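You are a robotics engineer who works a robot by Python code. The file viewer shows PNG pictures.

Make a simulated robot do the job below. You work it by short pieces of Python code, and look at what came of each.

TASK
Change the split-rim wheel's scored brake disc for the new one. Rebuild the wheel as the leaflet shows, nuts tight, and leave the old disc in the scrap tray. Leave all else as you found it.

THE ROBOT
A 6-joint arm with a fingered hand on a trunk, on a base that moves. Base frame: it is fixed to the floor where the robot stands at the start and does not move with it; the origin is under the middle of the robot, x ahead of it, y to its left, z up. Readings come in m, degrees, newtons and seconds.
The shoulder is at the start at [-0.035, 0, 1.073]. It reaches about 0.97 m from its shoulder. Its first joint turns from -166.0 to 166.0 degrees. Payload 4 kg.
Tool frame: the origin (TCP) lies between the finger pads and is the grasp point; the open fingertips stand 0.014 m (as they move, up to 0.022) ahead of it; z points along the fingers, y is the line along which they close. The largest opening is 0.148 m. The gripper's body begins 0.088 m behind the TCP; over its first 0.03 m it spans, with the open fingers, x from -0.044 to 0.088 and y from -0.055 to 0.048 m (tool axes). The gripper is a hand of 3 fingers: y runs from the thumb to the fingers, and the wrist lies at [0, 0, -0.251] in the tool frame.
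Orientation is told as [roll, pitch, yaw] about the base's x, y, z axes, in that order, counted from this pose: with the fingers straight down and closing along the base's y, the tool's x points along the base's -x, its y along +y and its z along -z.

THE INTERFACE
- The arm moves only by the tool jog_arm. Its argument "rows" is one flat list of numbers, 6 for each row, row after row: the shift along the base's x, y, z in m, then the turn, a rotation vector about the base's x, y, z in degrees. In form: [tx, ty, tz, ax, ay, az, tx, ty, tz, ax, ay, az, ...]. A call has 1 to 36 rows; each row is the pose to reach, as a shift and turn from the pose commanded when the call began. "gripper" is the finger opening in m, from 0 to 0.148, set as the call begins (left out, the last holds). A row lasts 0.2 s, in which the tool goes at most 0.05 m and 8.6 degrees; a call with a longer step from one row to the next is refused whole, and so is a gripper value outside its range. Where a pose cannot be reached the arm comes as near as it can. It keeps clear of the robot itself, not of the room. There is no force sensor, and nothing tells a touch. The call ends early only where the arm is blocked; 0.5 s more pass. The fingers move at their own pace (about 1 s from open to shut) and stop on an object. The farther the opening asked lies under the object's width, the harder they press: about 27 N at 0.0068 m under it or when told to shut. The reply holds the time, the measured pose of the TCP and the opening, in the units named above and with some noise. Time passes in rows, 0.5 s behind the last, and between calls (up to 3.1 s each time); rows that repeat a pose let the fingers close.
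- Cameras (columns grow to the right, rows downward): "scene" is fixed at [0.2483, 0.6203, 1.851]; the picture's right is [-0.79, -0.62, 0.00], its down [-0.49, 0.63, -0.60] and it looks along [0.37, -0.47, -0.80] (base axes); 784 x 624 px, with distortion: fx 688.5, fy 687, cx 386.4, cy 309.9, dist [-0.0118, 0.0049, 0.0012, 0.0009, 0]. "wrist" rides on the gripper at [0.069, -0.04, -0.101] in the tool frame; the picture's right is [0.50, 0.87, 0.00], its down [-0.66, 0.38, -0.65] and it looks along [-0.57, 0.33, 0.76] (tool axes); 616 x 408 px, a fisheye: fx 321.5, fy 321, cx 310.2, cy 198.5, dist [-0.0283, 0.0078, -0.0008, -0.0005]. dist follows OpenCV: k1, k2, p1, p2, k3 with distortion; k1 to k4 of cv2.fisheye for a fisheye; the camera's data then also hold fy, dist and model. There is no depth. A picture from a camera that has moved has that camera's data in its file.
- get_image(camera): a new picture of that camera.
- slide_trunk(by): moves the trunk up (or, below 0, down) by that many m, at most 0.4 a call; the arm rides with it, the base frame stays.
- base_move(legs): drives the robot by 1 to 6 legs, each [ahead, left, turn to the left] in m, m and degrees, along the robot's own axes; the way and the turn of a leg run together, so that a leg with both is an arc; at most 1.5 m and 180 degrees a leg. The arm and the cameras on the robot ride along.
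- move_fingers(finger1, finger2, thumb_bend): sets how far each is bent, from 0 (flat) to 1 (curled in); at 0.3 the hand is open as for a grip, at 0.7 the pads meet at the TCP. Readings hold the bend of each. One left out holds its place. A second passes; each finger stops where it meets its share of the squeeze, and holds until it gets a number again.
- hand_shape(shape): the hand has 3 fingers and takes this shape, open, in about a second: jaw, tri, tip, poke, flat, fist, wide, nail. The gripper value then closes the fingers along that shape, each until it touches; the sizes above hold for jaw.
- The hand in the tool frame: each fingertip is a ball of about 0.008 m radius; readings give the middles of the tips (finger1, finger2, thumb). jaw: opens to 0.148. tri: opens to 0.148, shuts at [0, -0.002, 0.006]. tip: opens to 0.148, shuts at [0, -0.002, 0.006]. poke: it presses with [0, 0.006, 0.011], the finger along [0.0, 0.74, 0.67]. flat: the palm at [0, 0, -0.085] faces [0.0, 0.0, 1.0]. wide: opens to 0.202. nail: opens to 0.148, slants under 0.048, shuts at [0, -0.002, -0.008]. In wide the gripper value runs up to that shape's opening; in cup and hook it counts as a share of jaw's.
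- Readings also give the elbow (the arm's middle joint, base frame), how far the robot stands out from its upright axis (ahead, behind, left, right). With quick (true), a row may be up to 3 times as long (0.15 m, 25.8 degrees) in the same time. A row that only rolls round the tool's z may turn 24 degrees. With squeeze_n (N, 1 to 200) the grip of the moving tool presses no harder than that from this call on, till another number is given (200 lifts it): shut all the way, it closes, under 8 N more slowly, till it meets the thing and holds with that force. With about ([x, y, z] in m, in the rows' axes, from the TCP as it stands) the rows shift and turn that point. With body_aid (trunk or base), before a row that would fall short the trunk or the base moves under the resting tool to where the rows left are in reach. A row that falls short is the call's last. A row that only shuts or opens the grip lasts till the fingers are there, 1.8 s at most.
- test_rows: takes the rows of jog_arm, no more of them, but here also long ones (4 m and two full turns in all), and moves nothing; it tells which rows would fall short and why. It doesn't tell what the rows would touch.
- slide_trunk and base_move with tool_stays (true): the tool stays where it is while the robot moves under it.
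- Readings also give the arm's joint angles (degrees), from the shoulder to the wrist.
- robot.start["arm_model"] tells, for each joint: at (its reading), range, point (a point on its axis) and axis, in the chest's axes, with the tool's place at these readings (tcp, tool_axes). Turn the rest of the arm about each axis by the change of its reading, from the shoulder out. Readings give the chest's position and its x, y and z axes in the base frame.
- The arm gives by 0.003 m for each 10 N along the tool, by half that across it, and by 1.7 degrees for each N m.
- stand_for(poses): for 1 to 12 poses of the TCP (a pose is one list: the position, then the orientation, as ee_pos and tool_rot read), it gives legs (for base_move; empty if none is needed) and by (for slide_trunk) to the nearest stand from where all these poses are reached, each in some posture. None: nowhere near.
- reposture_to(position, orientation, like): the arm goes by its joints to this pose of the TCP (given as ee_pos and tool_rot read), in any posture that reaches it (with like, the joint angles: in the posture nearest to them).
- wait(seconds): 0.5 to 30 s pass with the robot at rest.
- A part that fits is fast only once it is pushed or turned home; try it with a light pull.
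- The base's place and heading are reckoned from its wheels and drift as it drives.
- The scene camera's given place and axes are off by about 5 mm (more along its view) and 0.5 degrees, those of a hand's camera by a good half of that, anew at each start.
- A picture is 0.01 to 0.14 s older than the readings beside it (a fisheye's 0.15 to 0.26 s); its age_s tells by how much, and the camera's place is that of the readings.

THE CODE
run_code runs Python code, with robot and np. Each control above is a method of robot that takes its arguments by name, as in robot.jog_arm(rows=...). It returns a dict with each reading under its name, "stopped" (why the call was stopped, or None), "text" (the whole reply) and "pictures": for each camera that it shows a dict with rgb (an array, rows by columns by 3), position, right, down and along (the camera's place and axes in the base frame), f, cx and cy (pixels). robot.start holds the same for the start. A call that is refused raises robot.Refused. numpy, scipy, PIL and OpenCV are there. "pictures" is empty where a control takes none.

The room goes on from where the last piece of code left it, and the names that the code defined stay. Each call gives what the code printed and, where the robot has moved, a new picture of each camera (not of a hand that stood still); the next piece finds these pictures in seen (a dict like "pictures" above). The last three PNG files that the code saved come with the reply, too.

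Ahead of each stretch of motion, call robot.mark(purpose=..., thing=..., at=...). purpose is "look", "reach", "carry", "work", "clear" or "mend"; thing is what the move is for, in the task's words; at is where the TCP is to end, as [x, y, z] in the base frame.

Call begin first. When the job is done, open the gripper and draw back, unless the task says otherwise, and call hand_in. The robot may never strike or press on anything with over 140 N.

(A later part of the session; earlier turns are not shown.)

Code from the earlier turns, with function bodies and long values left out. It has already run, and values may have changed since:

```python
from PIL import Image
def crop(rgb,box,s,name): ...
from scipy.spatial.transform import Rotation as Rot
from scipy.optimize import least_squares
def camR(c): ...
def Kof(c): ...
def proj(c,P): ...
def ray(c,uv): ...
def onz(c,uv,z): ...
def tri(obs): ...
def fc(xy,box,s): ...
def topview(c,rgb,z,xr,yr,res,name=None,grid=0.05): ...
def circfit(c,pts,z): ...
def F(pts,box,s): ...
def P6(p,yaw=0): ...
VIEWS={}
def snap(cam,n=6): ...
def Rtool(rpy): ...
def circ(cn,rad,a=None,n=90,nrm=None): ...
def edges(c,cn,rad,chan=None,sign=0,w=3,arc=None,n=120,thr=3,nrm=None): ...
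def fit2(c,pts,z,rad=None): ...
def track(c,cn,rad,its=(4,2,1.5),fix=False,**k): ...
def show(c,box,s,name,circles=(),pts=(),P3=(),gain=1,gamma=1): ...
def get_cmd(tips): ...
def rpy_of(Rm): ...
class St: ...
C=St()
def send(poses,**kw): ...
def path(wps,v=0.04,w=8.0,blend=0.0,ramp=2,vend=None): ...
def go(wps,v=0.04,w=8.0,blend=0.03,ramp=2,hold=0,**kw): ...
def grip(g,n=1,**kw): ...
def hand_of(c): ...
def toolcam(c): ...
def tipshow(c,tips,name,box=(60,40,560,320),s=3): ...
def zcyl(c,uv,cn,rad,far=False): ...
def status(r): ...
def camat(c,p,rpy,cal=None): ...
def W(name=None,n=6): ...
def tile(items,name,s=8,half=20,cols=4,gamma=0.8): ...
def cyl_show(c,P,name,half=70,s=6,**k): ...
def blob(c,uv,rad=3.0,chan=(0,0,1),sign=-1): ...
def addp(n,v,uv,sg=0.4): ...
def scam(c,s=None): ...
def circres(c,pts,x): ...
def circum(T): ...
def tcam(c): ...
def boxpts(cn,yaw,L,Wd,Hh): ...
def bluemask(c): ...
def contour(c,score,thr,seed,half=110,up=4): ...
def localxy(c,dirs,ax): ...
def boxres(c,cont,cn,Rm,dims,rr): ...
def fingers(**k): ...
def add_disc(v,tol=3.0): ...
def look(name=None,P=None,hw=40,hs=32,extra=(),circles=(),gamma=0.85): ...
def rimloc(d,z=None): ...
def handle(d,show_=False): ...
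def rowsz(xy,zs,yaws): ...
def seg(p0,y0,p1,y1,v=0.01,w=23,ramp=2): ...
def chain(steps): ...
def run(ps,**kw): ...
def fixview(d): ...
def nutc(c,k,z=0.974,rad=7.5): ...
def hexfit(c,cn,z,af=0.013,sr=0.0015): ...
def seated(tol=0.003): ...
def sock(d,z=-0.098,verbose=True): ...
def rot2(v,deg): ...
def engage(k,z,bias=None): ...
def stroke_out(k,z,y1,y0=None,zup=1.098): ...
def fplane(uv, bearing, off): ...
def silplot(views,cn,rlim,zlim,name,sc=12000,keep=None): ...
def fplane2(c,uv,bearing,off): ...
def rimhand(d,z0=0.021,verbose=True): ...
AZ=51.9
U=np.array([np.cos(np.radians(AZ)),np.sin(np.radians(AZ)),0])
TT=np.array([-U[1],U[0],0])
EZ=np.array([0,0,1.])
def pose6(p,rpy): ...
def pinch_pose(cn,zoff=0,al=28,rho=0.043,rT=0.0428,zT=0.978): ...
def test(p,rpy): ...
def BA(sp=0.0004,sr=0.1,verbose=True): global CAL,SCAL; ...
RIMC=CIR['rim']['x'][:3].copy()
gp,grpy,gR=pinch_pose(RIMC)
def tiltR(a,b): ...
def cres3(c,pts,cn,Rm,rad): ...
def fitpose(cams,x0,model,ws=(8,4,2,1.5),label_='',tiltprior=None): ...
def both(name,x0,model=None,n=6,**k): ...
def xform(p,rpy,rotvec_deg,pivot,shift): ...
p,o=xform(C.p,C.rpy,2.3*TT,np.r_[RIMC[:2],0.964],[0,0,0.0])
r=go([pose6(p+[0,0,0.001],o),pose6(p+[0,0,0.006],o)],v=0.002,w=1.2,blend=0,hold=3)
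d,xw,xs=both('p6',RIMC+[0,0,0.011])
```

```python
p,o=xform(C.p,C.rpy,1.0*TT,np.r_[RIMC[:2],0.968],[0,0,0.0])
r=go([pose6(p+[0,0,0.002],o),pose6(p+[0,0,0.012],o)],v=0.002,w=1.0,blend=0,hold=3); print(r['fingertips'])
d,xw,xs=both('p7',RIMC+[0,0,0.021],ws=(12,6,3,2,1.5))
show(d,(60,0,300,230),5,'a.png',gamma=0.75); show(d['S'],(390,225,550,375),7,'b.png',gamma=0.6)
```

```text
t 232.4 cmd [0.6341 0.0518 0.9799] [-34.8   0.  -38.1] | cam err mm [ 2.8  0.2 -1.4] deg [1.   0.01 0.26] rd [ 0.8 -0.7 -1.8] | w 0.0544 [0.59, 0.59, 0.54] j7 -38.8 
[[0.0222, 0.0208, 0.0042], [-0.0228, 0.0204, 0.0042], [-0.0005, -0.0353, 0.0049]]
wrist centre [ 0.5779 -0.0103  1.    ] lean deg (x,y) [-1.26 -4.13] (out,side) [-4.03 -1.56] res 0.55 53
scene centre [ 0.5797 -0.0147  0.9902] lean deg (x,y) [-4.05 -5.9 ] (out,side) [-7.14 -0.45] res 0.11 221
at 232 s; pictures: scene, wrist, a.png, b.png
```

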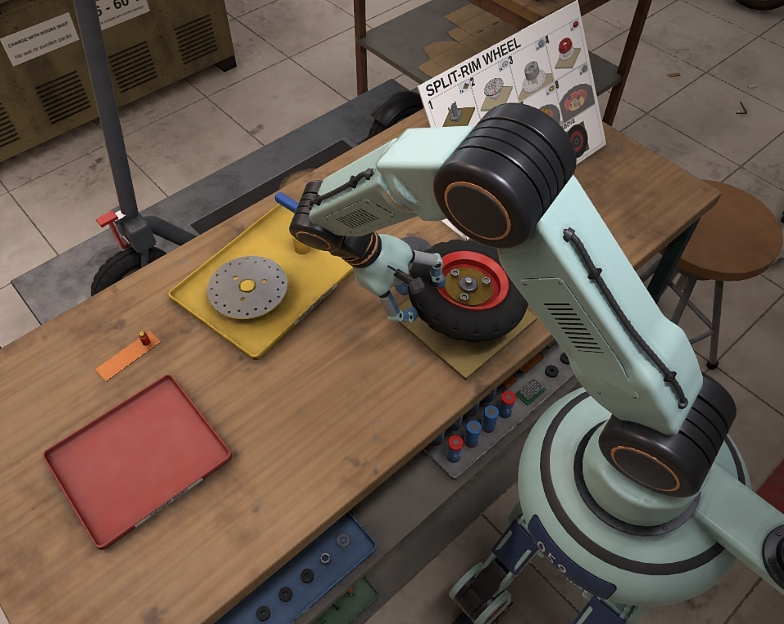

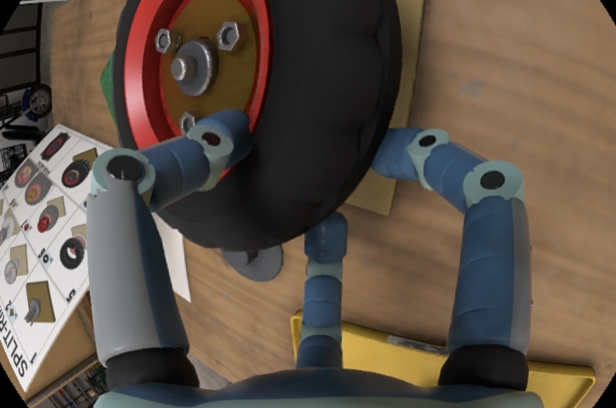

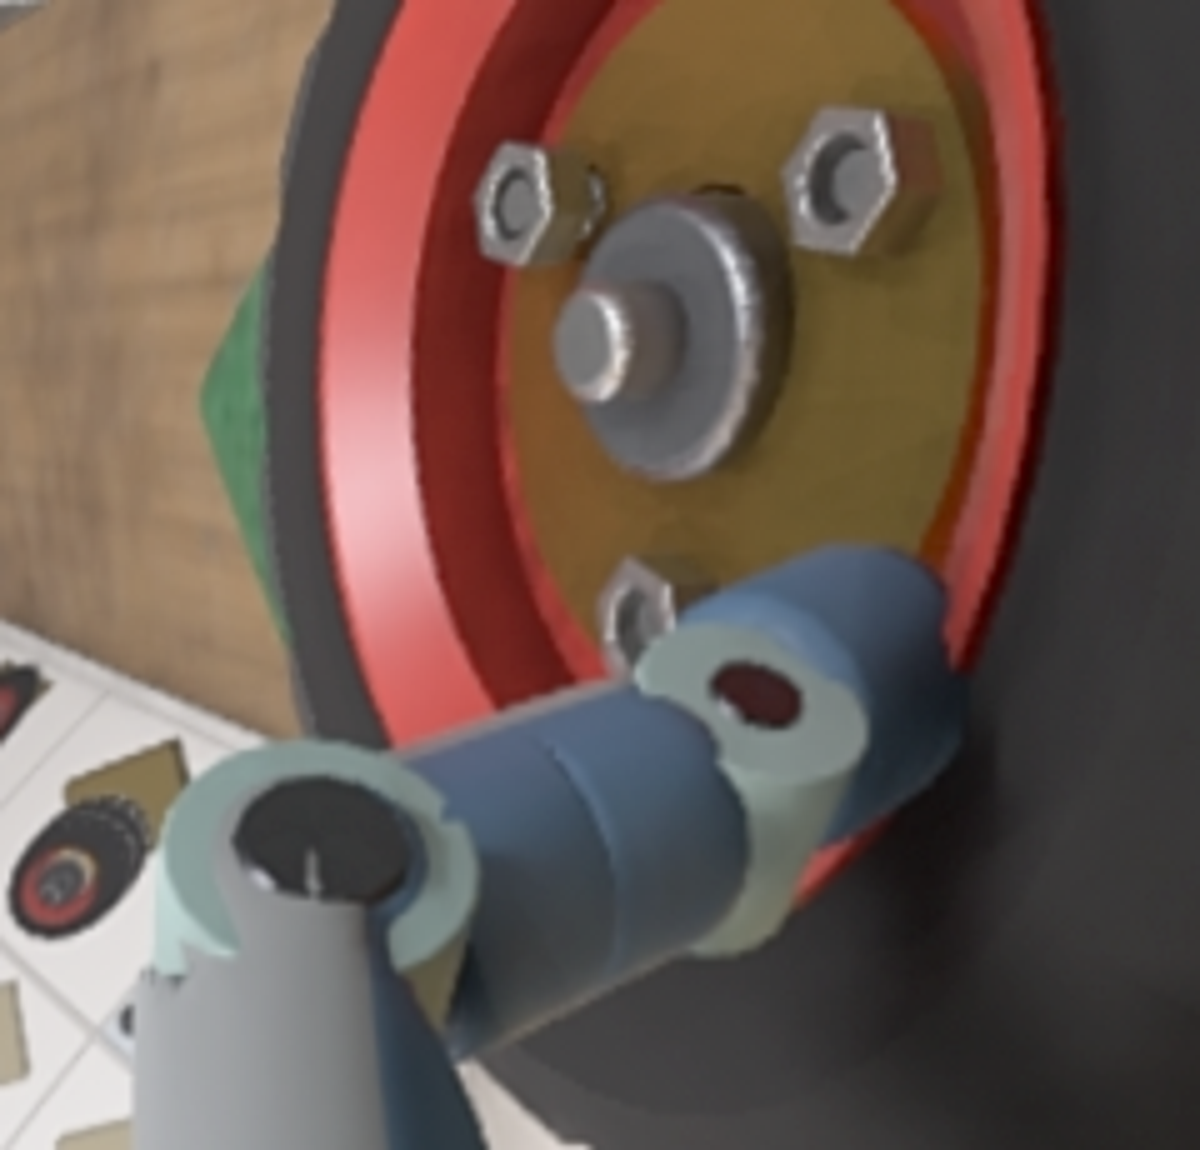

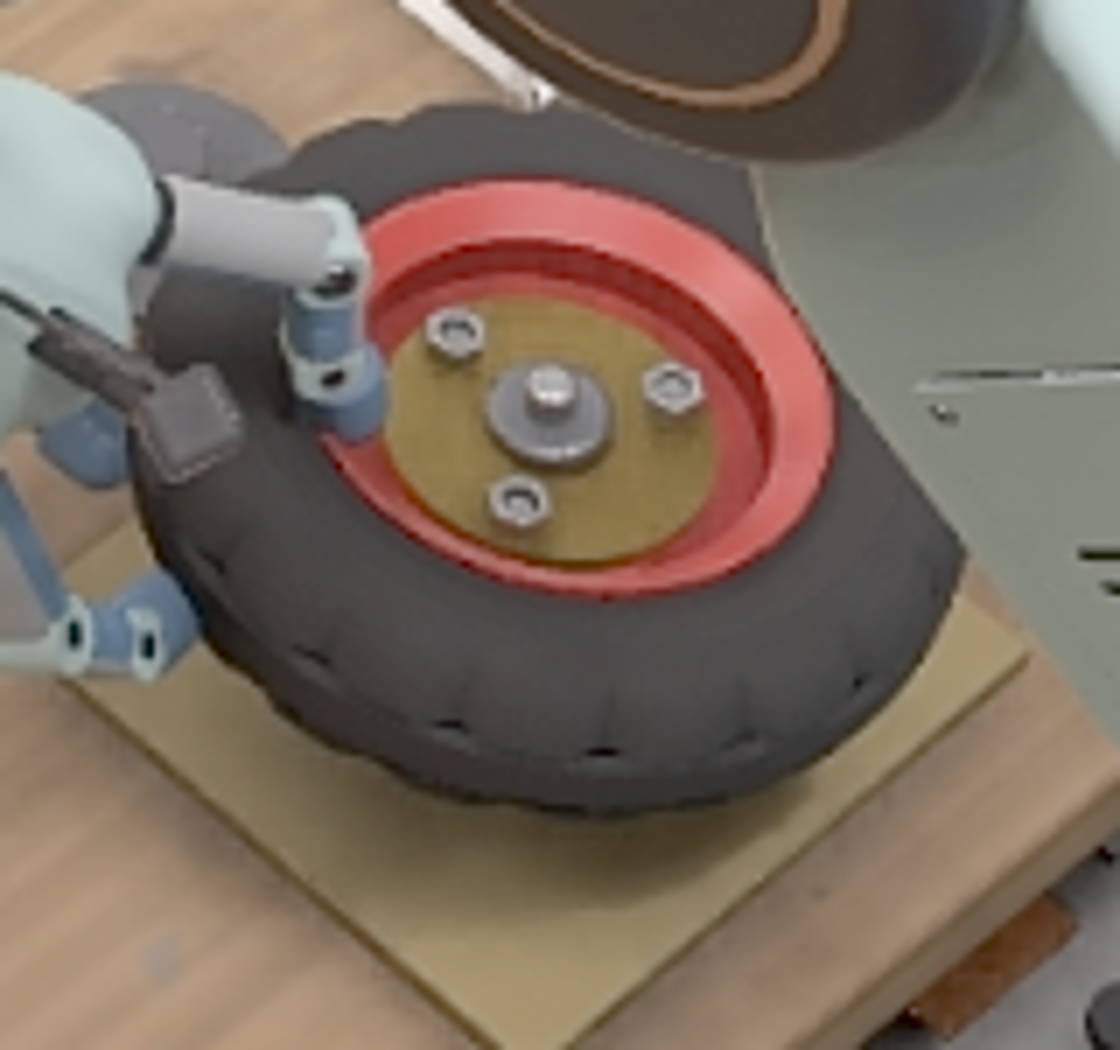

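```python
robot.mark(purpose='mend',thing='tyre with the upper rim half',at=[0.634,0.052,0.96])
p,o=xform(C.p,C.rpy,6.0*TT,np.r_[RIMC[:2]-0.055*U[:2],0.95],[0,0,-0.003]); print(p,o)
r=go([pose6(p,o)],v=0.003,w=1.2,hold=2); print(r['fingertips'])
d,xw,xs=both('p8',RIMC+[0,0,0.001],ws=(12,6,3,2,1.5))
```

```text
[0.6355 0.0536 0.9622] [-40.8   0.  -38.1]
t 234.3 cmd [0.6355 0.0536 0.9622] [-40.8   0.  -38.1] | cam err mm [ 3.1  0.5 -1. ] deg [0.71 0.28 0.09] rd [ 0.7  0.4 -1. ] | w 0.0554 [0.6, 0.59, 0.53] j7 -35.0 
[[0.0211, 0.0178, 0.0039], [-0.0224, 0.017, 0.004], [0.0003, -0.0385, 0.0045]]
wrist centre [ 0.5816 -0.0122  0.987 ] lean deg (x,y) [ 0.34 -0.4 ] (out,side) [-0.11 -0.52] res 0.37 112
scene centre [ 0.5836 -0.0174  0.9792] lean deg (x,y) [-0.55 -0.7 ] (out,side) [-0.9 -0. ] res 0.08 160
at 234 s; pictures: scene, wrist
```

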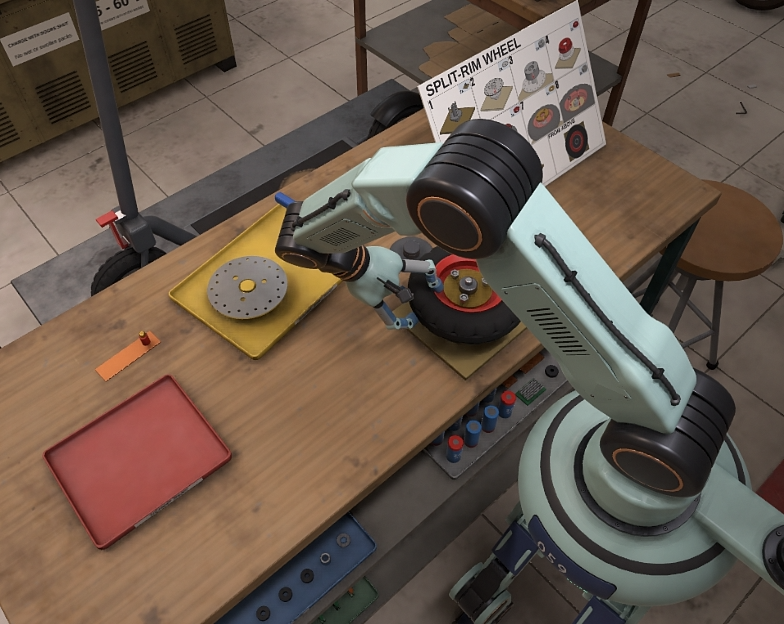

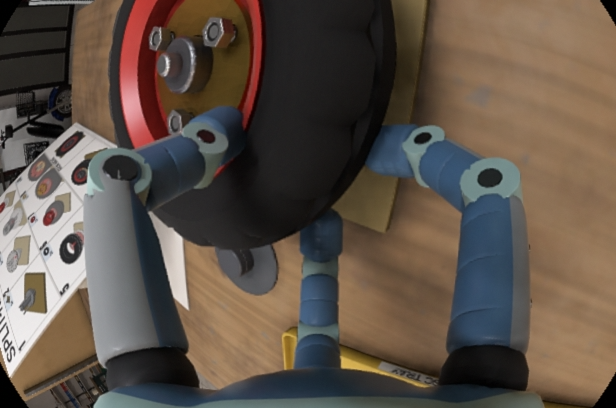

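```python
def pinch2(cn,dz=0.0):
    al=41.0; rpy=np.array([-al,0,AZ-90]); Rm=Rtool(rpy); T=np.r_[cn[:2],0.9765+dz]+0.0428*U
    return T+0.0115*Rm[:,1]-0.0057*Rm[:,2],rpy,Rm
gp,grpy,gR=pinch2(RIMC); print(gp)
robot.mark(purpose='mend',thing='tyre with the upper rim half',at=[float(v) for v in gp])
r=fingers(finger1=0.245,finger2=0.245,thumb_bend=0.50)
r=go([pose6(gp,grpy)],v=0.012,hold=3); print(r['fingertips'])
def tipsw(r=None):
    T=np.array((r or C.r)['fingertips'])@Rtool(C.rpy).T+C.p; dv=T-np.r_[RIMC[:2],0]; return np.c_[dv@U,dv@TT,np.hypot(dv[:,0],dv[:,1]),T[:,2]].round(4)
print(tipsw())
d,xw,xs=both('q0',RIMC)
```

```text
[0.6164 0.0292 0.9733]
t 235.6 cmd [0.6355 0.0536 0.9622] [-40.8   0.  -38.1] | cam err mm [2.6 1.  0. ] deg [0.09 0.23 0.13] rd [ 0.4  0.1 -0.7] | w 0.09 [0.34, 0.34, 0.5] j7 -34.9 
[[0.0642, 0.0379, 0.0057], [-0.0646, 0.039, 0.0053], [-0.0008, -0.0455, 0.0056]]
t 237.1 cmd [0.6164 0.0292 0.9733] [-41.    0.  -38.1] | cam err mm [ 2.2 -0.9 -1. ] deg [0.32 0.24 0.16] rd [ 0.5  1.1 -0.6] | w 0.0995 [0.25, 0.24, 0.43] j7 -36.0 
[[0.0773, 0.0437, 0.0032], [-0.0767, 0.0437, 0.0033], [0.0001, -0.0407, 0.0048]]
[[ 0.0861  0.0773  0.1157  0.9422]
 [ 0.086  -0.0767  0.1153  0.9421]
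 [ 0.0214  0.0001  0.0214  0.9963]]
wrist centre [ 0.5816 -0.0148  0.9846] lean deg (x,y) [-0.18  0.47] (out,side) [0.26 0.43] res 0.23 147
scene centre [ 0.5821 -0.0149  0.9832] lean deg (x,y) [-0.29 -0.7 ] (out,side) [-0.73 -0.2 ] res 0.12 211
at 237 s; pictures: scene, wrist
```

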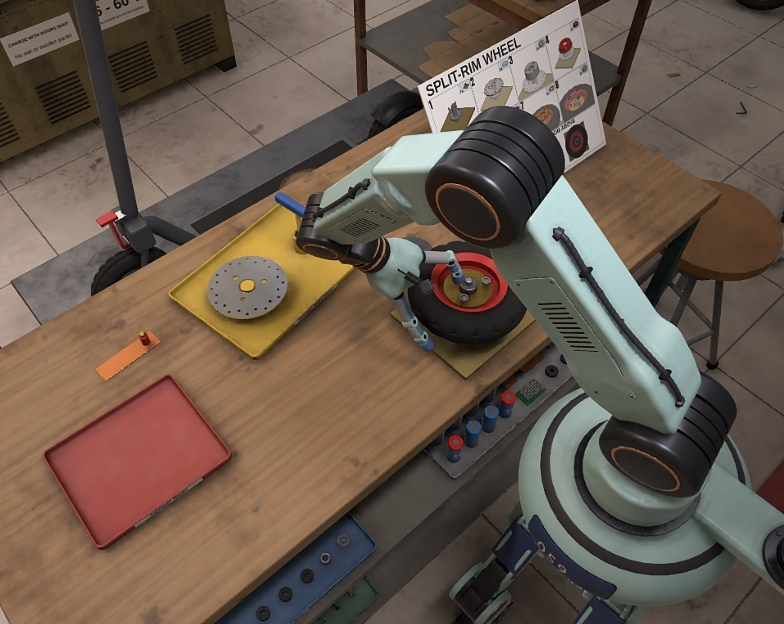

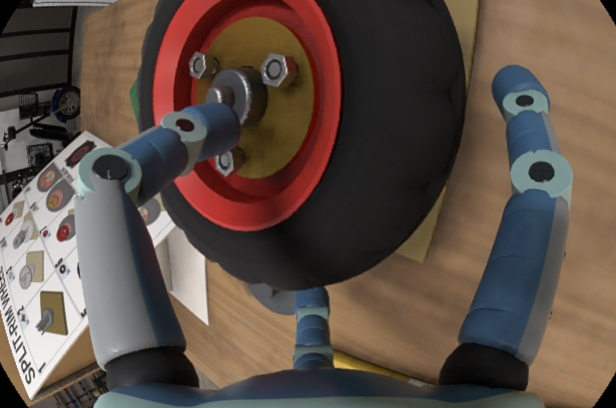

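```python
r=fingers(finger1=0.31,finger2=0.31,thumb_bend=0.67); print(tipsw())
```

```text
t 238.1 cmd [0.6164 0.0292 0.9733] [-41.    0.  -38.1] | cam err mm [ 2.3 -0.8 -1. ] deg [0.31 0.24 0.15] rd [ 0.6  1.1 -0.6] | w 0.0732 [0.31, 0.31, 0.67] j7 -36.0 
[[0.0694, 0.0398, 0.0063], [-0.069, 0.0404, 0.0057], [0.0, -0.0133, 0.0055]]
[[ 0.0811  0.0694  0.1068  0.9424]
 [ 0.082  -0.069   0.1071  0.9425]
 [ 0.0416  0.      0.0416  0.9778]]
at 238 s; pictures: scene, wrist
```

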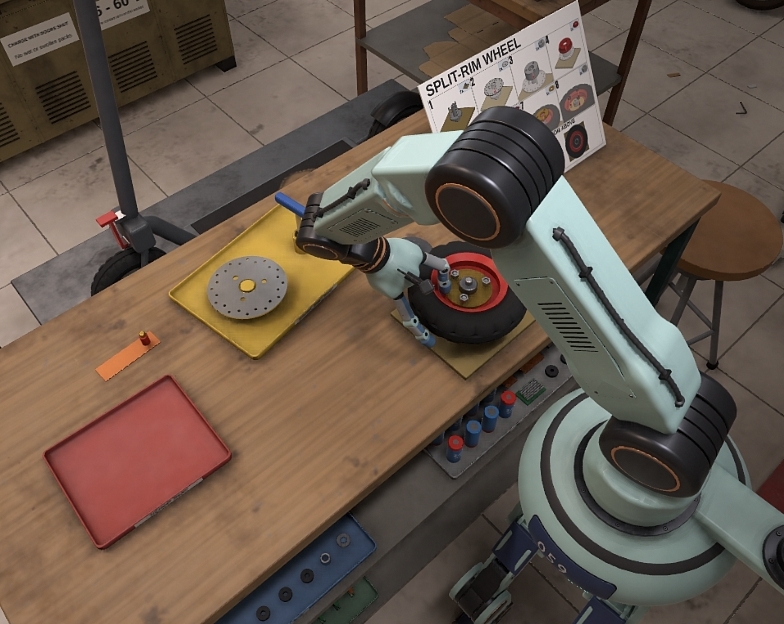

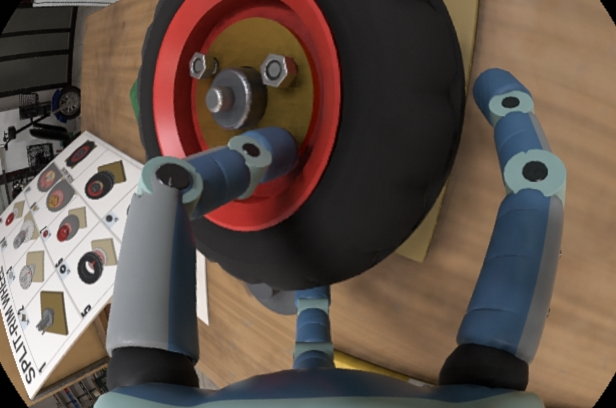

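```python
r=fingers(finger1=0.47,finger2=0.47,thumb_bend=0.80); print(tipsw())
```

```text
t 239.1 cmd [0.6164 0.0292 0.9733] [-41.    0.  -38.1] | cam err mm [ 0.5 -2.   0.2] deg [ 0.48 -0.07  0.04] rd [-2.7 -3.6 -0.4] | w 0.0624 [0.34, 0.34, 0.69] j7 -35.8 
[[0.0637, 0.0384, 0.0062], [-0.0632, 0.0383, 0.0068], [0.0005, -0.004, 0.0019]]
[[ 0.0801  0.0637  0.1024  0.9434]
 [ 0.0797 -0.0632  0.1017  0.943 ]
 [ 0.051   0.0005  0.051   0.9744]]
at 239 s; pictures: scene, wrist
```

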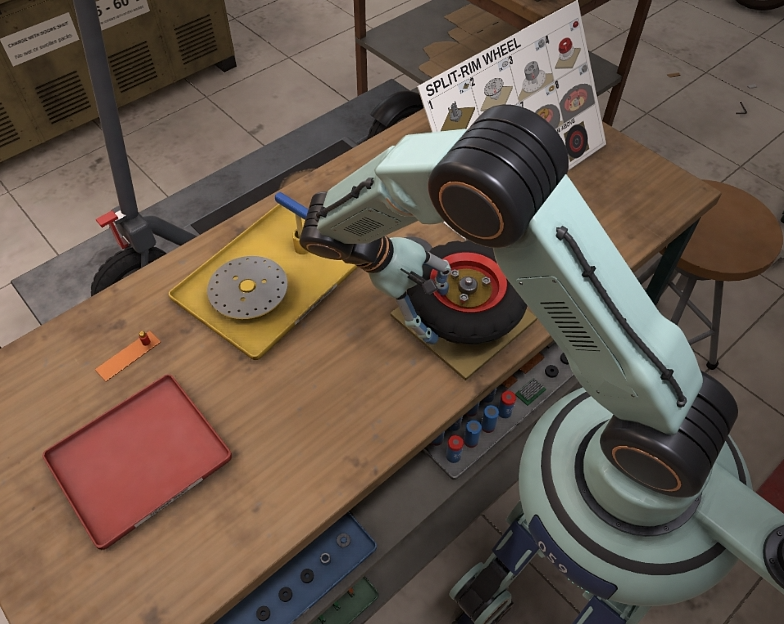

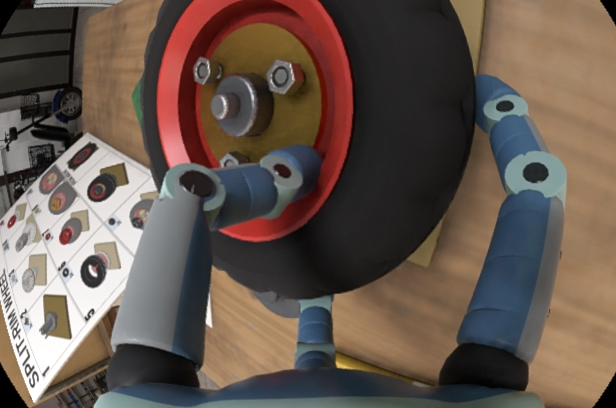

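```python
x0=RIMC+0.004*U
d,xw,xs=both('q1',x0,ws=(10,5,3,2,1.5)); print('hand off (out,side,up) mm',[round(float((RIMC-xw[:3])@a_)*1e3,1) for a_ in (U,TT,EZ)])
show(d,(130,0,400,260),4.5,'a.png',gamma=0.75,circles=[(xw[:3],0.0624),(xw[:3]-[0,0,0.016],0.0402),(xw[:3]-[0,0,0.0093],0.0503)])
```

```text
wrist centre [ 0.5858 -0.0104  0.9843] lean deg (x,y) [0.23 0.43] (out,side) [0.48 0.09] res 0.11 162
scene centre [ 0.5836 -0.0152  0.9817] lean deg (x,y) [0.25 0.22] (out,side) [ 0.33 -0.07] res 0.1 212
hand off (out,side,up) mm [-5.1, 0.4, -0.8]
at 239 s; pictures: a.png
```

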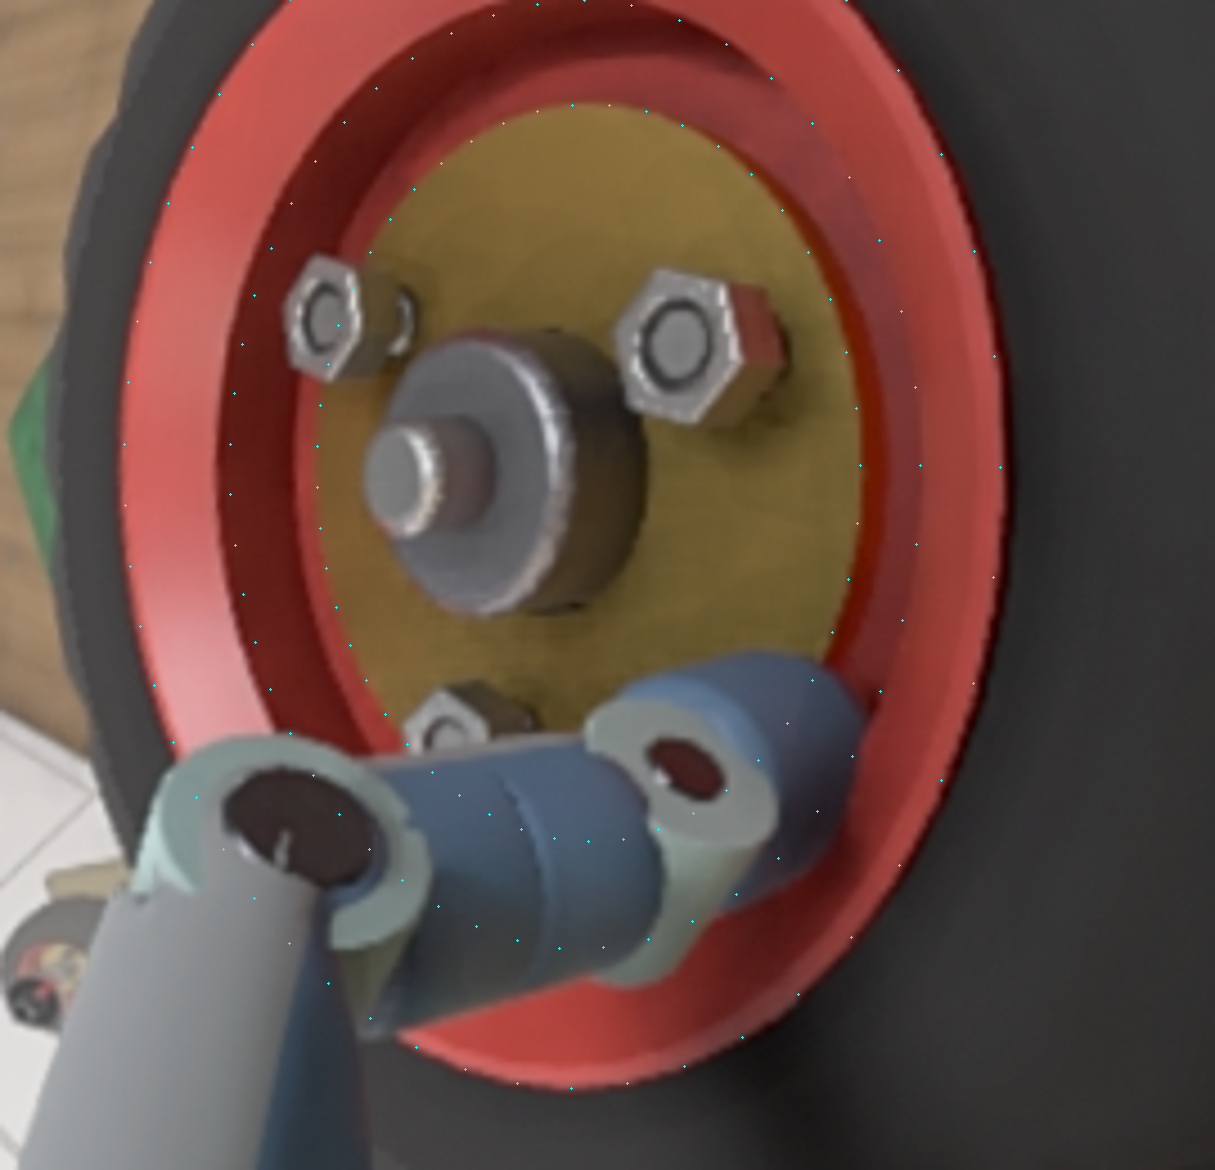

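```python
def off(xw): 
    v=[round(float((RIMC-xw[:3])@a_)*1e3,1) for a_ in (U,TT,EZ)]; print('apparent hand offset (out,side,up) mm',v); return v
def errU():
    e1=C.hp-C.p; e2=np.array(C.r['ee_pos'])-C.p; print('err (out,side,up): cam',(np.array([e1@U,e1@TT,e1[2]])*1e3).round(1),'rd',(np.array([e2@U,e2@TT,e2[2]])*1e3).round(1),'roll rd',round(C.r['tool_rot'][0]-C.rpy[0],2))
r=go([pose6(C.p-0.007*U,grpy)],v=0.003,hold=3); print(r['fingertips']); print(tipsw()); errU()
d,xw,xs=both('q2',RIMC); off(xw)
```

```text
t 240.6 cmd [0.6121 0.0237 0.9733] [-41.    0.  -38.1] | cam err mm [ 2.   0.5 -1.3] deg [0.81 0.05 0.02] rd [ 0.2 -0.9 -0.7] | w 0.0624 [0.33, 0.34, 0.7] j7 -36.1 
[[0.064, 0.0404, 0.0055], [-0.0627, 0.0393, 0.0074], [0.0004, -0.0015, -0.0003]]
[[ 0.0751  0.064   0.0987  0.9426]
 [ 0.073  -0.0627  0.0962  0.9419]
 [ 0.0473  0.0004  0.0473  0.9745]]
err (out,side,up): cam [ 1.7 -1.3 -1.3] rd [-0.6 -0.7 -0.7] roll rd 0.7
wrist centre [ 0.5835 -0.0131  0.9857] lean deg (x,y) [1.21 1.96] (out,side) [2.29 0.26] res 0.13 163
scene centre [ 0.5837 -0.0147  0.9829] lean deg (x,y) [0.83 1.31] (out,side) [1.54 0.15] res 0.08 206
apparent hand offset (out,side,up) mm [-1.6, 0.2, -2.2]
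at 241 s; pictures: scene, wrist
```

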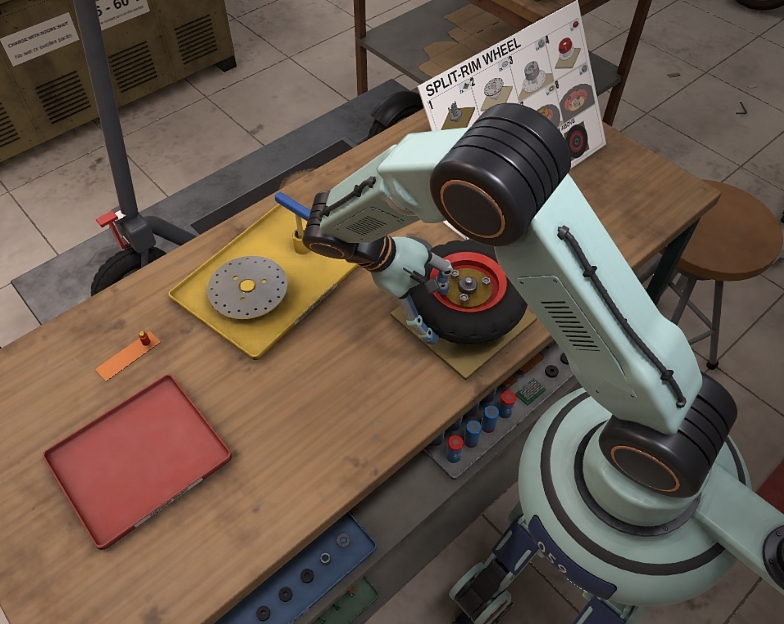

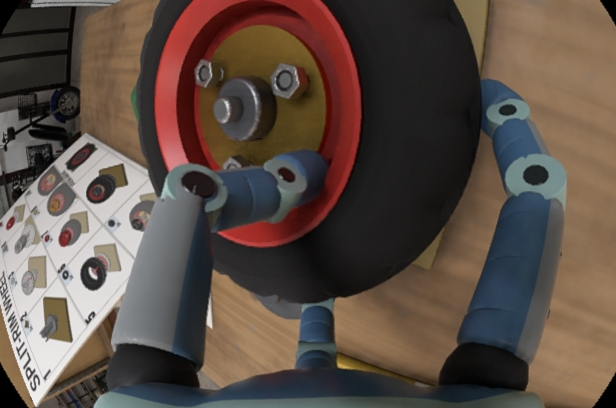

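```python
robot.mark(purpose='carry',thing='tyre with the upper rim half, ring and nuts',at=[0.66,0.29,0.92])
r=go([pose6(C.p+[0,0,0.008],grpy)],v=0.003,hold=3); print(r['fingertips']); errU()
d,xw,xs=both('q3',RIMC+[0,0,0.006]); off(xw)
```

```text
t 242.1 cmd [0.6121 0.0237 0.9813] [-41.    0.  -38.1] | cam err mm [-0.  -0.8 -4.3] deg [ 0.95 -0.15  0.05] rd [ 0.5 -1.  -3.1] | w 0.0632 [0.33, 0.33, 0.7] j7 -36.3 
[[0.0637, 0.0429, 0.006], [-0.0634, 0.0411, 0.006], [0.0004, -0.0015, -0.0003]]
err (out,side,up): cam [-0.6 -0.5 -4.3] rd [-0.5 -1.  -3.1] roll rd 0.8
wrist centre [ 0.583  -0.0135  0.9899] lean deg (x,y) [-0.76  0.  ] (out,side) [-0.46  0.6 ] res 0.11 165
scene centre [ 0.583  -0.0158  0.9838] lean deg (x,y) [-1.31 -0.72] (out,side) [-1.37  0.59] res 0.07 201
apparent hand offset (out,side,up) mm [-0.9, 0.1, -6.3]
at 242 s; pictures: scene, wrist
```

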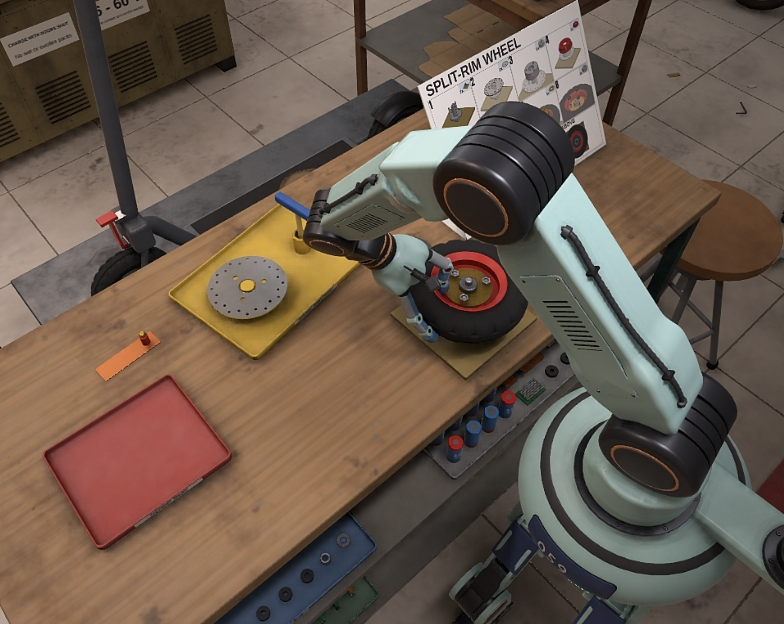

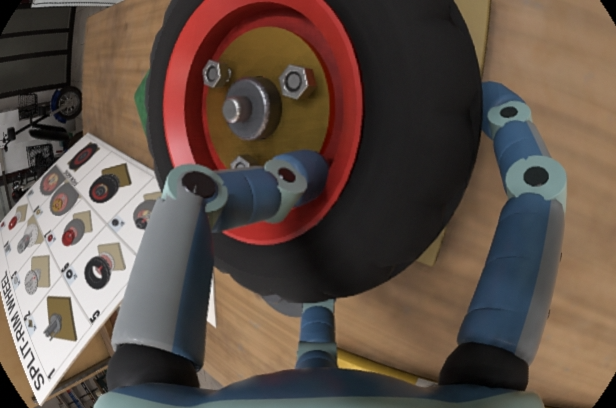

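```python
p,o=xform(C.p,C.rpy,2.0*TT,np.r_[RIMC[:2],0.964],[0,0,0.007])
r=go([pose6(p,o)],v=0.0025,w=1.0,hold=3); print(r['fingertips']); errU()
d,xw,xs=both('q4',RIMC+[0,0,0.012]); off(xw)
```

```text
t 243.6 cmd [0.6125 0.0242 0.9866] [-43.    0.  -38.1] | cam err mm [ 1.9  0.9 -2.3] deg [ 0.32 -0.04  0.12] rd [-0.3 -0.7 -1.2] | w 0.0636 [0.32, 0.33, 0.7] j7 -35.6 
[[0.0633, 0.0443, 0.0059], [-0.0643, 0.0425, 0.0062], [0.0004, -0.0015, -0.0003]]
err (out,side,up): cam [ 1.9 -0.9 -2.3] rd [-0.7 -0.2 -1.2] roll rd 0.4
wrist centre [ 0.5821 -0.0149  0.9897] lean deg (x,y) [-2.18 -0.61] (out,side) [-1.82  1.34] res 0.35 99
scene centre [ 0.5821 -0.0163  0.9847] lean deg (x,y) [-2.64 -2.58] (out,side) [-3.66  0.48] res 0.11 217
apparent hand offset (out,side,up) mm [0.7, 0.2, -6.2]
at 244 s; pictures: scene, wrist
```

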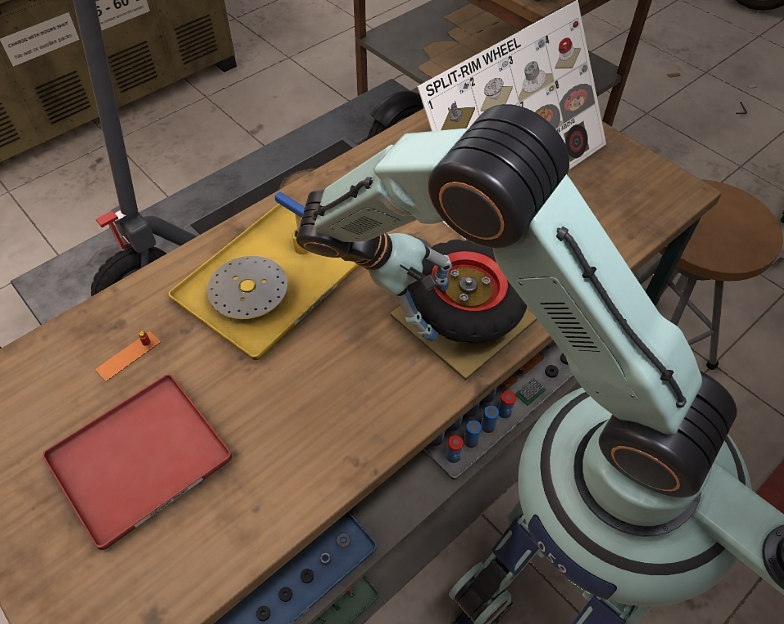

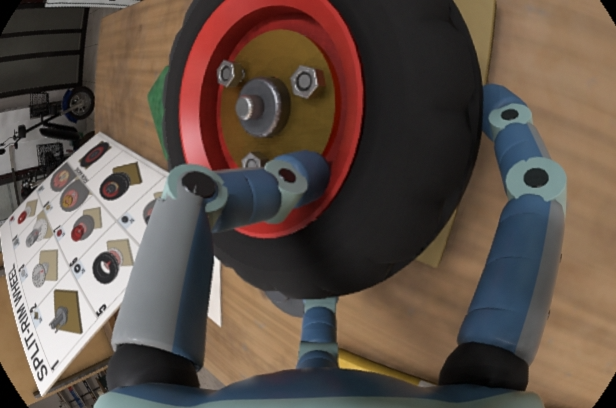

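```python
ims=[]
for v in ('q2','q3','q4'):
    show(VIEWS[v]['S'],(395,255,485,355),5.5,'tmp.jpg',gamma=0.55); a_=np.array(Image.open('tmp.jpg'))
    show(VIEWS[v],(250,60,530,310),495/280,'tmp.jpg',gamma=0.55); b_=np.array(Image.open('tmp.jpg'))
    ims.append(np.vstack([a_[:,:494],b_[:,:494]]))
Image.fromarray(np.hstack(ims)).save('a.png')
for v in ('q1','q2','q3','q4'):
    print(v,VIEWS[v]['r']['tool_rot'],rpy_of(hand_of(VIEWS[v])[1]).round(2),VIEWS[v]['r']['fingertips'])
d,xw,xs=both('q4b',RIMC+[0,0,0.004],ws=(14,8,4,2,1.5))
show(d,(130,0,400,260),4.5,'b.png',gamma=0.75,circles=[(xw[:3],0.0624)])
```

```text
q1 [-40.6, 0.1, -38.2] [-40.52  -0.07 -38.06] [[0.0637, 0.0384, 0.0062], [-0.0632, 0.0383, 0.0068], [0.0005, -0.004, 0.0019]]
q2 [-40.3, 0.1, -38.0] [-40.19   0.05 -38.08] [[0.064, 0.0404, 0.0055], [-0.0627, 0.0393, 0.0074], [0.0004, -0.0015, -0.0003]]
q3 [-40.2, 0.0, -38.0] [-40.05  -0.15 -38.05] [[0.0637, 0.0429, 0.006], [-0.0634, 0.0411, 0.006], [0.0004, -0.0015, -0.0003]]
q4 [-42.6, 0.0, -37.9] [-42.68  -0.04 -37.98] [[0.0633, 0.0443, 0.0059], [-0.0643, 0.0425, 0.0062], [0.0004, -0.0015, -0.0003]]
wrist centre [ 0.5821 -0.0147  0.9886] lean deg (x,y) [-2.64 -2.19] (out,side) [-3.35  0.72] res 0.12 160
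scene centre [ 0.5821 -0.0163  0.9847] lean deg (x,y) [-2.65 -2.58] (out,side) [-3.67  0.49] res 0.11 216
at 244 s; pictures: a.png, b.png
```

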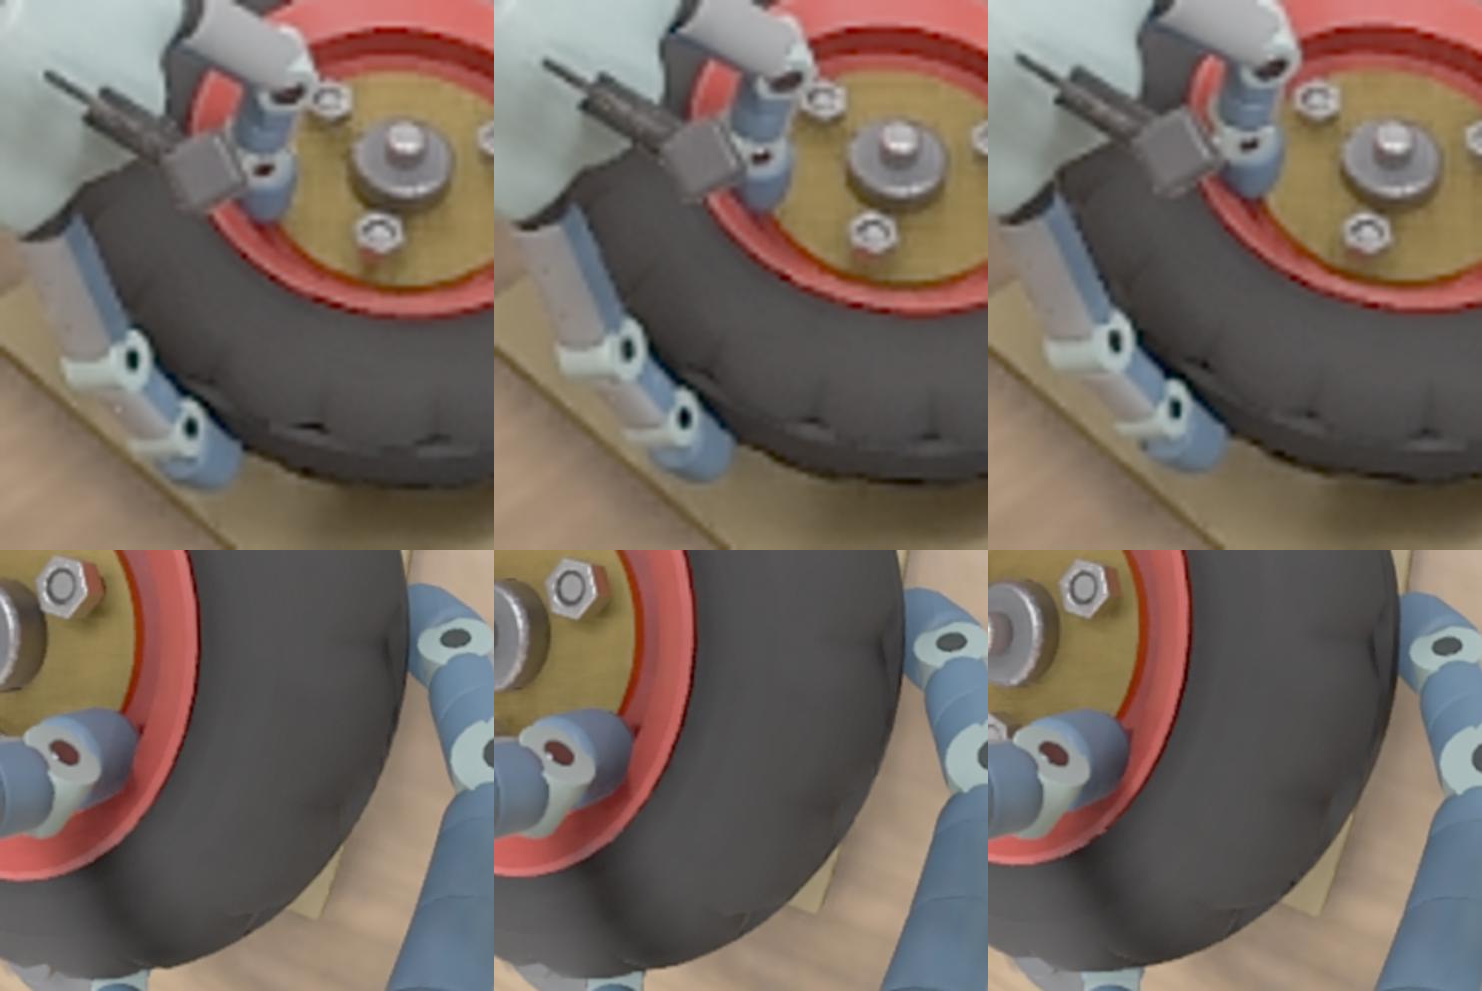

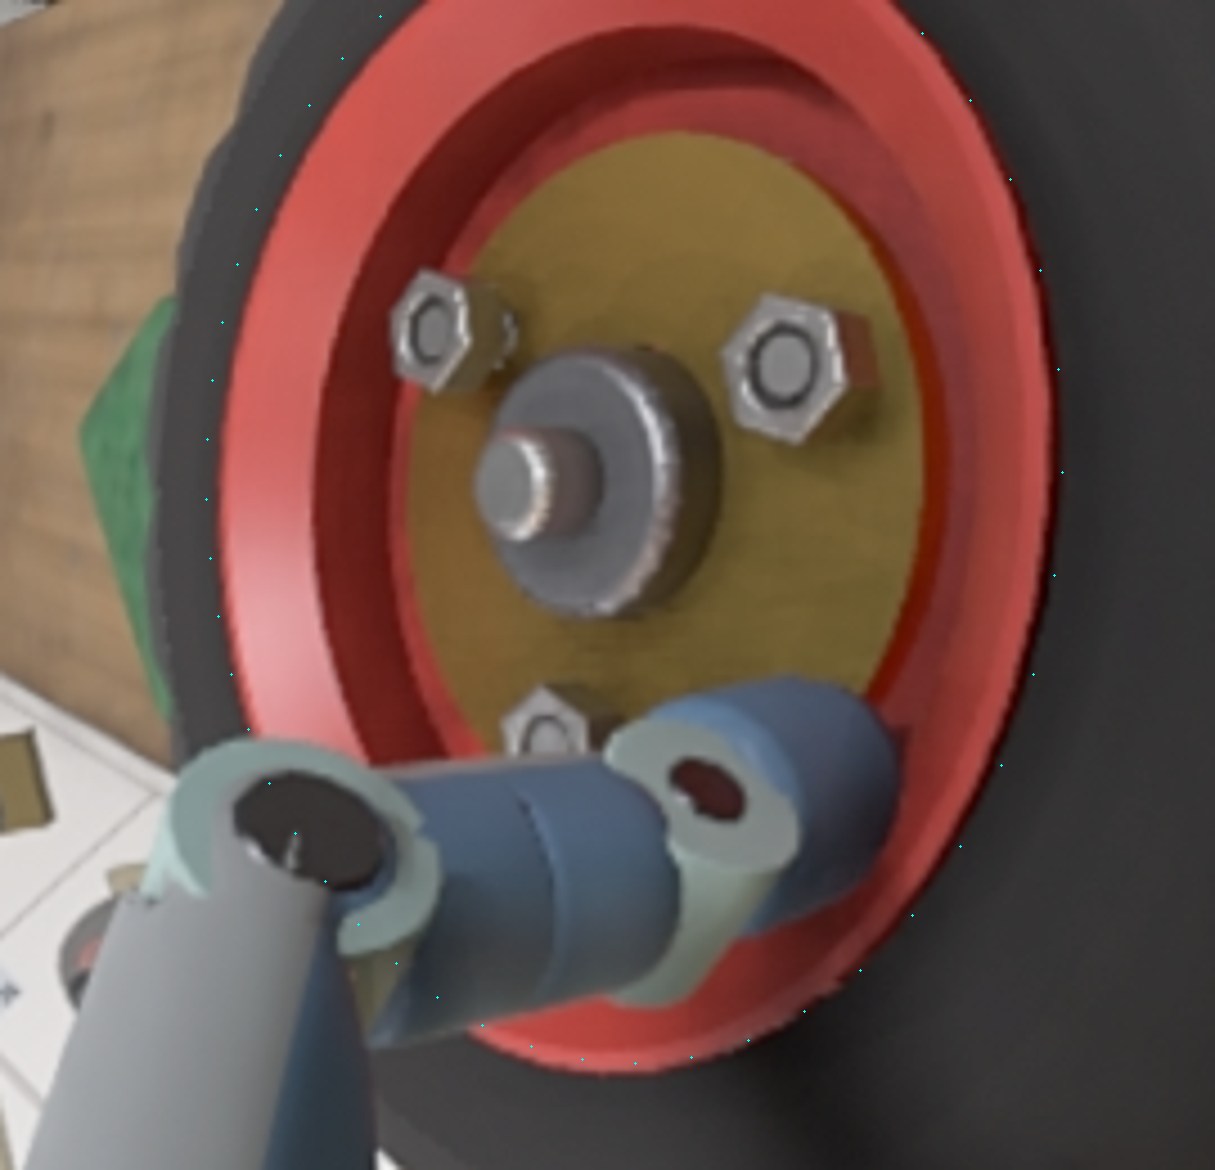

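```python
AM=robot.start['arm_model']; JI=[0,1,3,4,5,6]
def fk(q,chest=None):
    r_=C.r; cp=np.array(r_['chest position']); cR=np.array(r_['chest axes']).T
    Rm=np.eye(3); t=np.zeros(3); pts=[]
    for j,qq in zip(JI,q):
        p0=np.array(AM['point'][j]); ax=np.array(AM['axis'][j]); Rj=Rot.from_rotvec(ax/np.linalg.norm(ax)*np.radians(qq-AM['at'][j])).as_matrix()
        pts.append(cp+cR@(Rm@p0+t)); t=t+Rm@(p0-Rj@p0); Rm=Rm@Rj
    return cp+cR@(Rm@np.array(AM['tcp'])+t), cR@Rm@np.array(AM['tool_axes']).T, np.array(pts)
def ik(p,Rm,q0):
    f=lambda q:np.r_[(fk(q)[0]-p)*10,Rot.from_matrix(fk(q)[1]@Rm.T).as_rotvec()]
    s=least_squares(f,q0); return s.x,np.abs(s.fun).max()
qn=np.array(C.r['joint angles'])[JI]; print(fk(qn)[0],rpy_of(fk(qn)[1]),C.r['ee_pos'],C.r['tool_rot'])
MID=0.9577
def clamp_pose(cn,zmid,az,tilt=81,rad=0.060,zf=-0.029,yf=0.040):
    """the two fingers' tips lie under the tyre at this distance from the axle and this depth under the mid-plane"""
    u=np.array([np.cos(np.radians(az)),np.sin(np.radians(az)),0]); rpy=np.array([-tilt,0,az-90.]); Rm=Rtool(rpy)
    return np.r_[cn[:2],zmid+zf]+rad*u-yf*Rm[:,1]-0.006*Rm[:,2],rpy,Rm
Sc=VIEWS['q4']['S']
def vis(pts,P):
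    # least clearance between the line of sight to P and the arm's capsules
    o=Sc['position']; L=o+np.linspace(0,1,150)[:,None]*(P-o); m=9
    for a_,b_,rr in ((pts[1],pts[2],0.065),(pts[2],pts[4],0.055),(pts[2],pts[2],0.085),(pts[4],pts[5],0.055)):
        Q=a_+np.linspace(0,1,30)[:,None]*(b_-a_); m=min(m,np.linalg.norm(L[:,None]-Q[None],axis=2).min()-rr)
    return m
q=qn.copy()
for az in (40,52,65,80,95,110,125,140):
    for tl_ in (60,81):
        p,o,Rm=clamp_pose(RIMC,MID,az,tl_); q,e_=ik(p,Rm,q)
    p2,o2,R2=clamp_pose(RIMC,MID+0.06,az,88); q2,_=ik(p2,R2,q)
    print(az,q.round(0),q2.round(0),round(e_,4),'wrist',fk(q)[2][4].round(3),'view clearance',round(vis(fk(q)[2],RIMC),3))
ed=onz(Sc,[(236,591),(300,538),(400,456),(480,391)],0.881); print(ed)
show(Sc,(200,370,500,624),4,'a.png',P3=[ed])
```

```text
[0.6116 0.023  0.9836] [-42.6924   0.0429 -38.1158] [0.6122, 0.0235, 0.9854] [-42.6, 0.0, -37.9]
40 [ 76.  62.  78. -33. 110. -27.] [ 76.  59.  77. -38. 118. -30.] 0.0 wrist [0.818 0.183 1.008] view clearance -0.055
52 [ 71.  57.  88. -39. 101. -26.] [ 71.  54.  88. -43. 110. -28.] 0.0 wrist [0.772 0.228 1.008] view clearance -0.046
65 [ 65.  52. 100. -45.  93. -22.] [ 65.  49. 100. -48. 102. -25.] 0.0 wrist [0.712 0.264 1.008] view clearance -0.041
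80 [ 60.  47. 114. -54.  84. -16.] [ 59.  43. 114. -56.  93. -19.] 0.0 wrist [0.636 0.288 1.008] view clearance -0.036
95 [ 54.  43. 127. -65.  77.  -7.] [ 54.  38. 128. -65.  86. -10.] 0.0 wrist [0.556 0.292 1.008] view clearance -0.032
110 [ 50.  42. 141. -80.  74.   6.] [ 50.  36. 142. -77.  82.   1.] 0.0 wrist [0.477 0.275 1.008] view clearance -0.034
125 [ 49.  44. 153. -97.  77.  23.] [ 48.  37. 155. -92.  83.  17.] 0.0 wrist [0.406 0.237 1.008] view clearance -0.019
140 [  54.   54.  164. -116.   93.   41.] [  52.   46.  167. -110.   96.   37.] 0.0 wrist [0.347 0.183 1.008] view clearance 0.006
[[0.5652 0.5517 0.881 ]
 [0.5456 0.445  0.881 ]
 [0.5105 0.2589 0.881 ]
 [0.4777 0.0895 0.881 ]]
at 244 s; pictures: a.png
```

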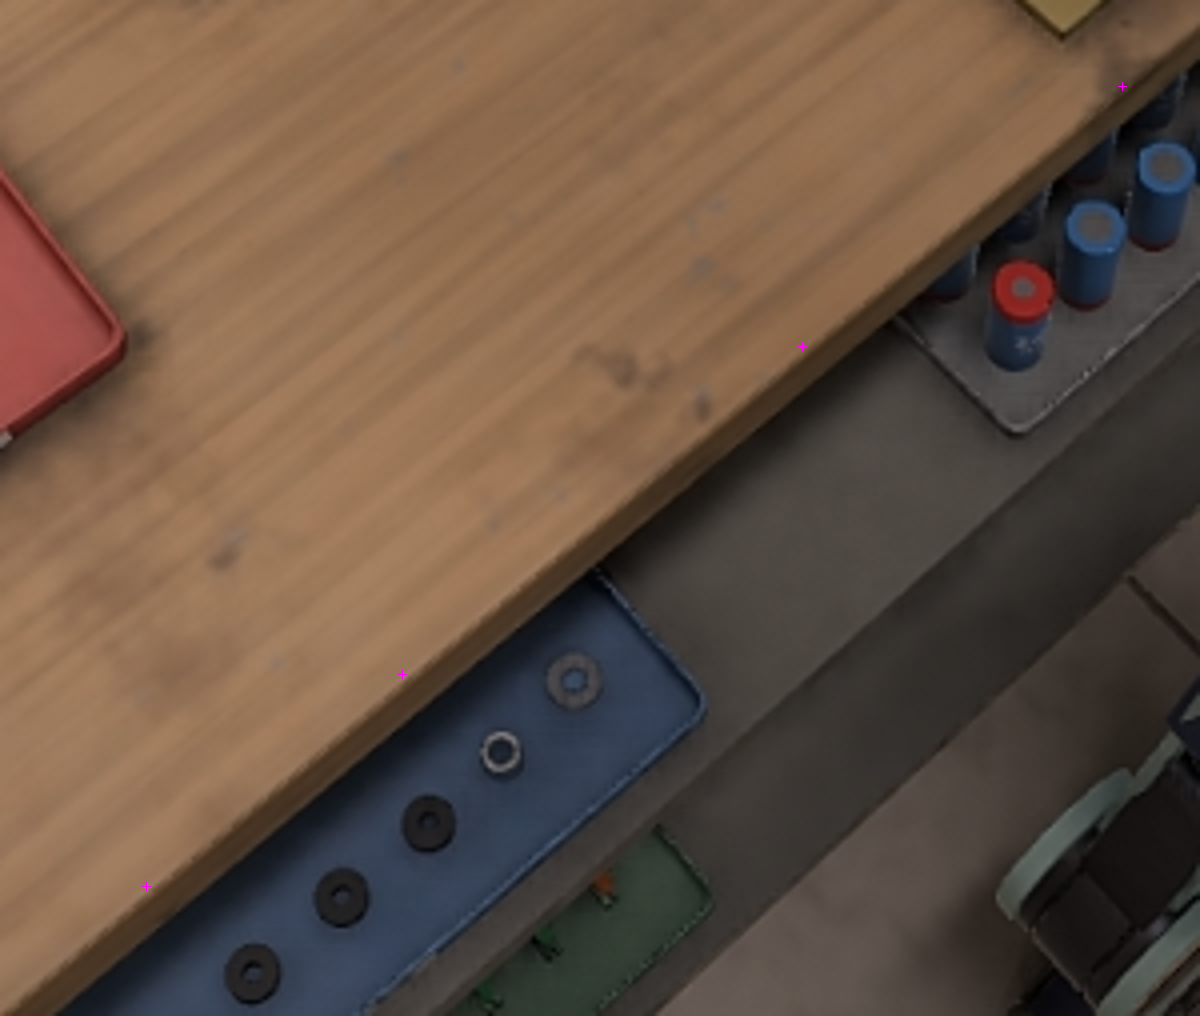

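```python
s=scam(snap('scene')); d=W()
Image.fromarray(s['rgb']).resize((1568,1248),Image.BICUBIC).save('a.png'); Image.fromarray(d['rgb']).resize((1232,816),Image.BICUBIC).save('b.png')
import os; print(os.listdir('.'))
```

```text
['now.json', '.link', 'w2.png', 'wheel.png', 'tray.png', 't.png', 'leaf.png', '.new', 'a.png', 'top.png', 'base.png', '.mark', 'c.png', 's.png', 'w.png', 'v2.png', 'tmp.jpg', '.shown', 'printed.txt', 'look.png', 'pics', 'edge.png', 'w3.png', 'v4.png', 'prof.png', 'red.png', 'b.png']
at 244 s; pictures: a.png, b.png
```

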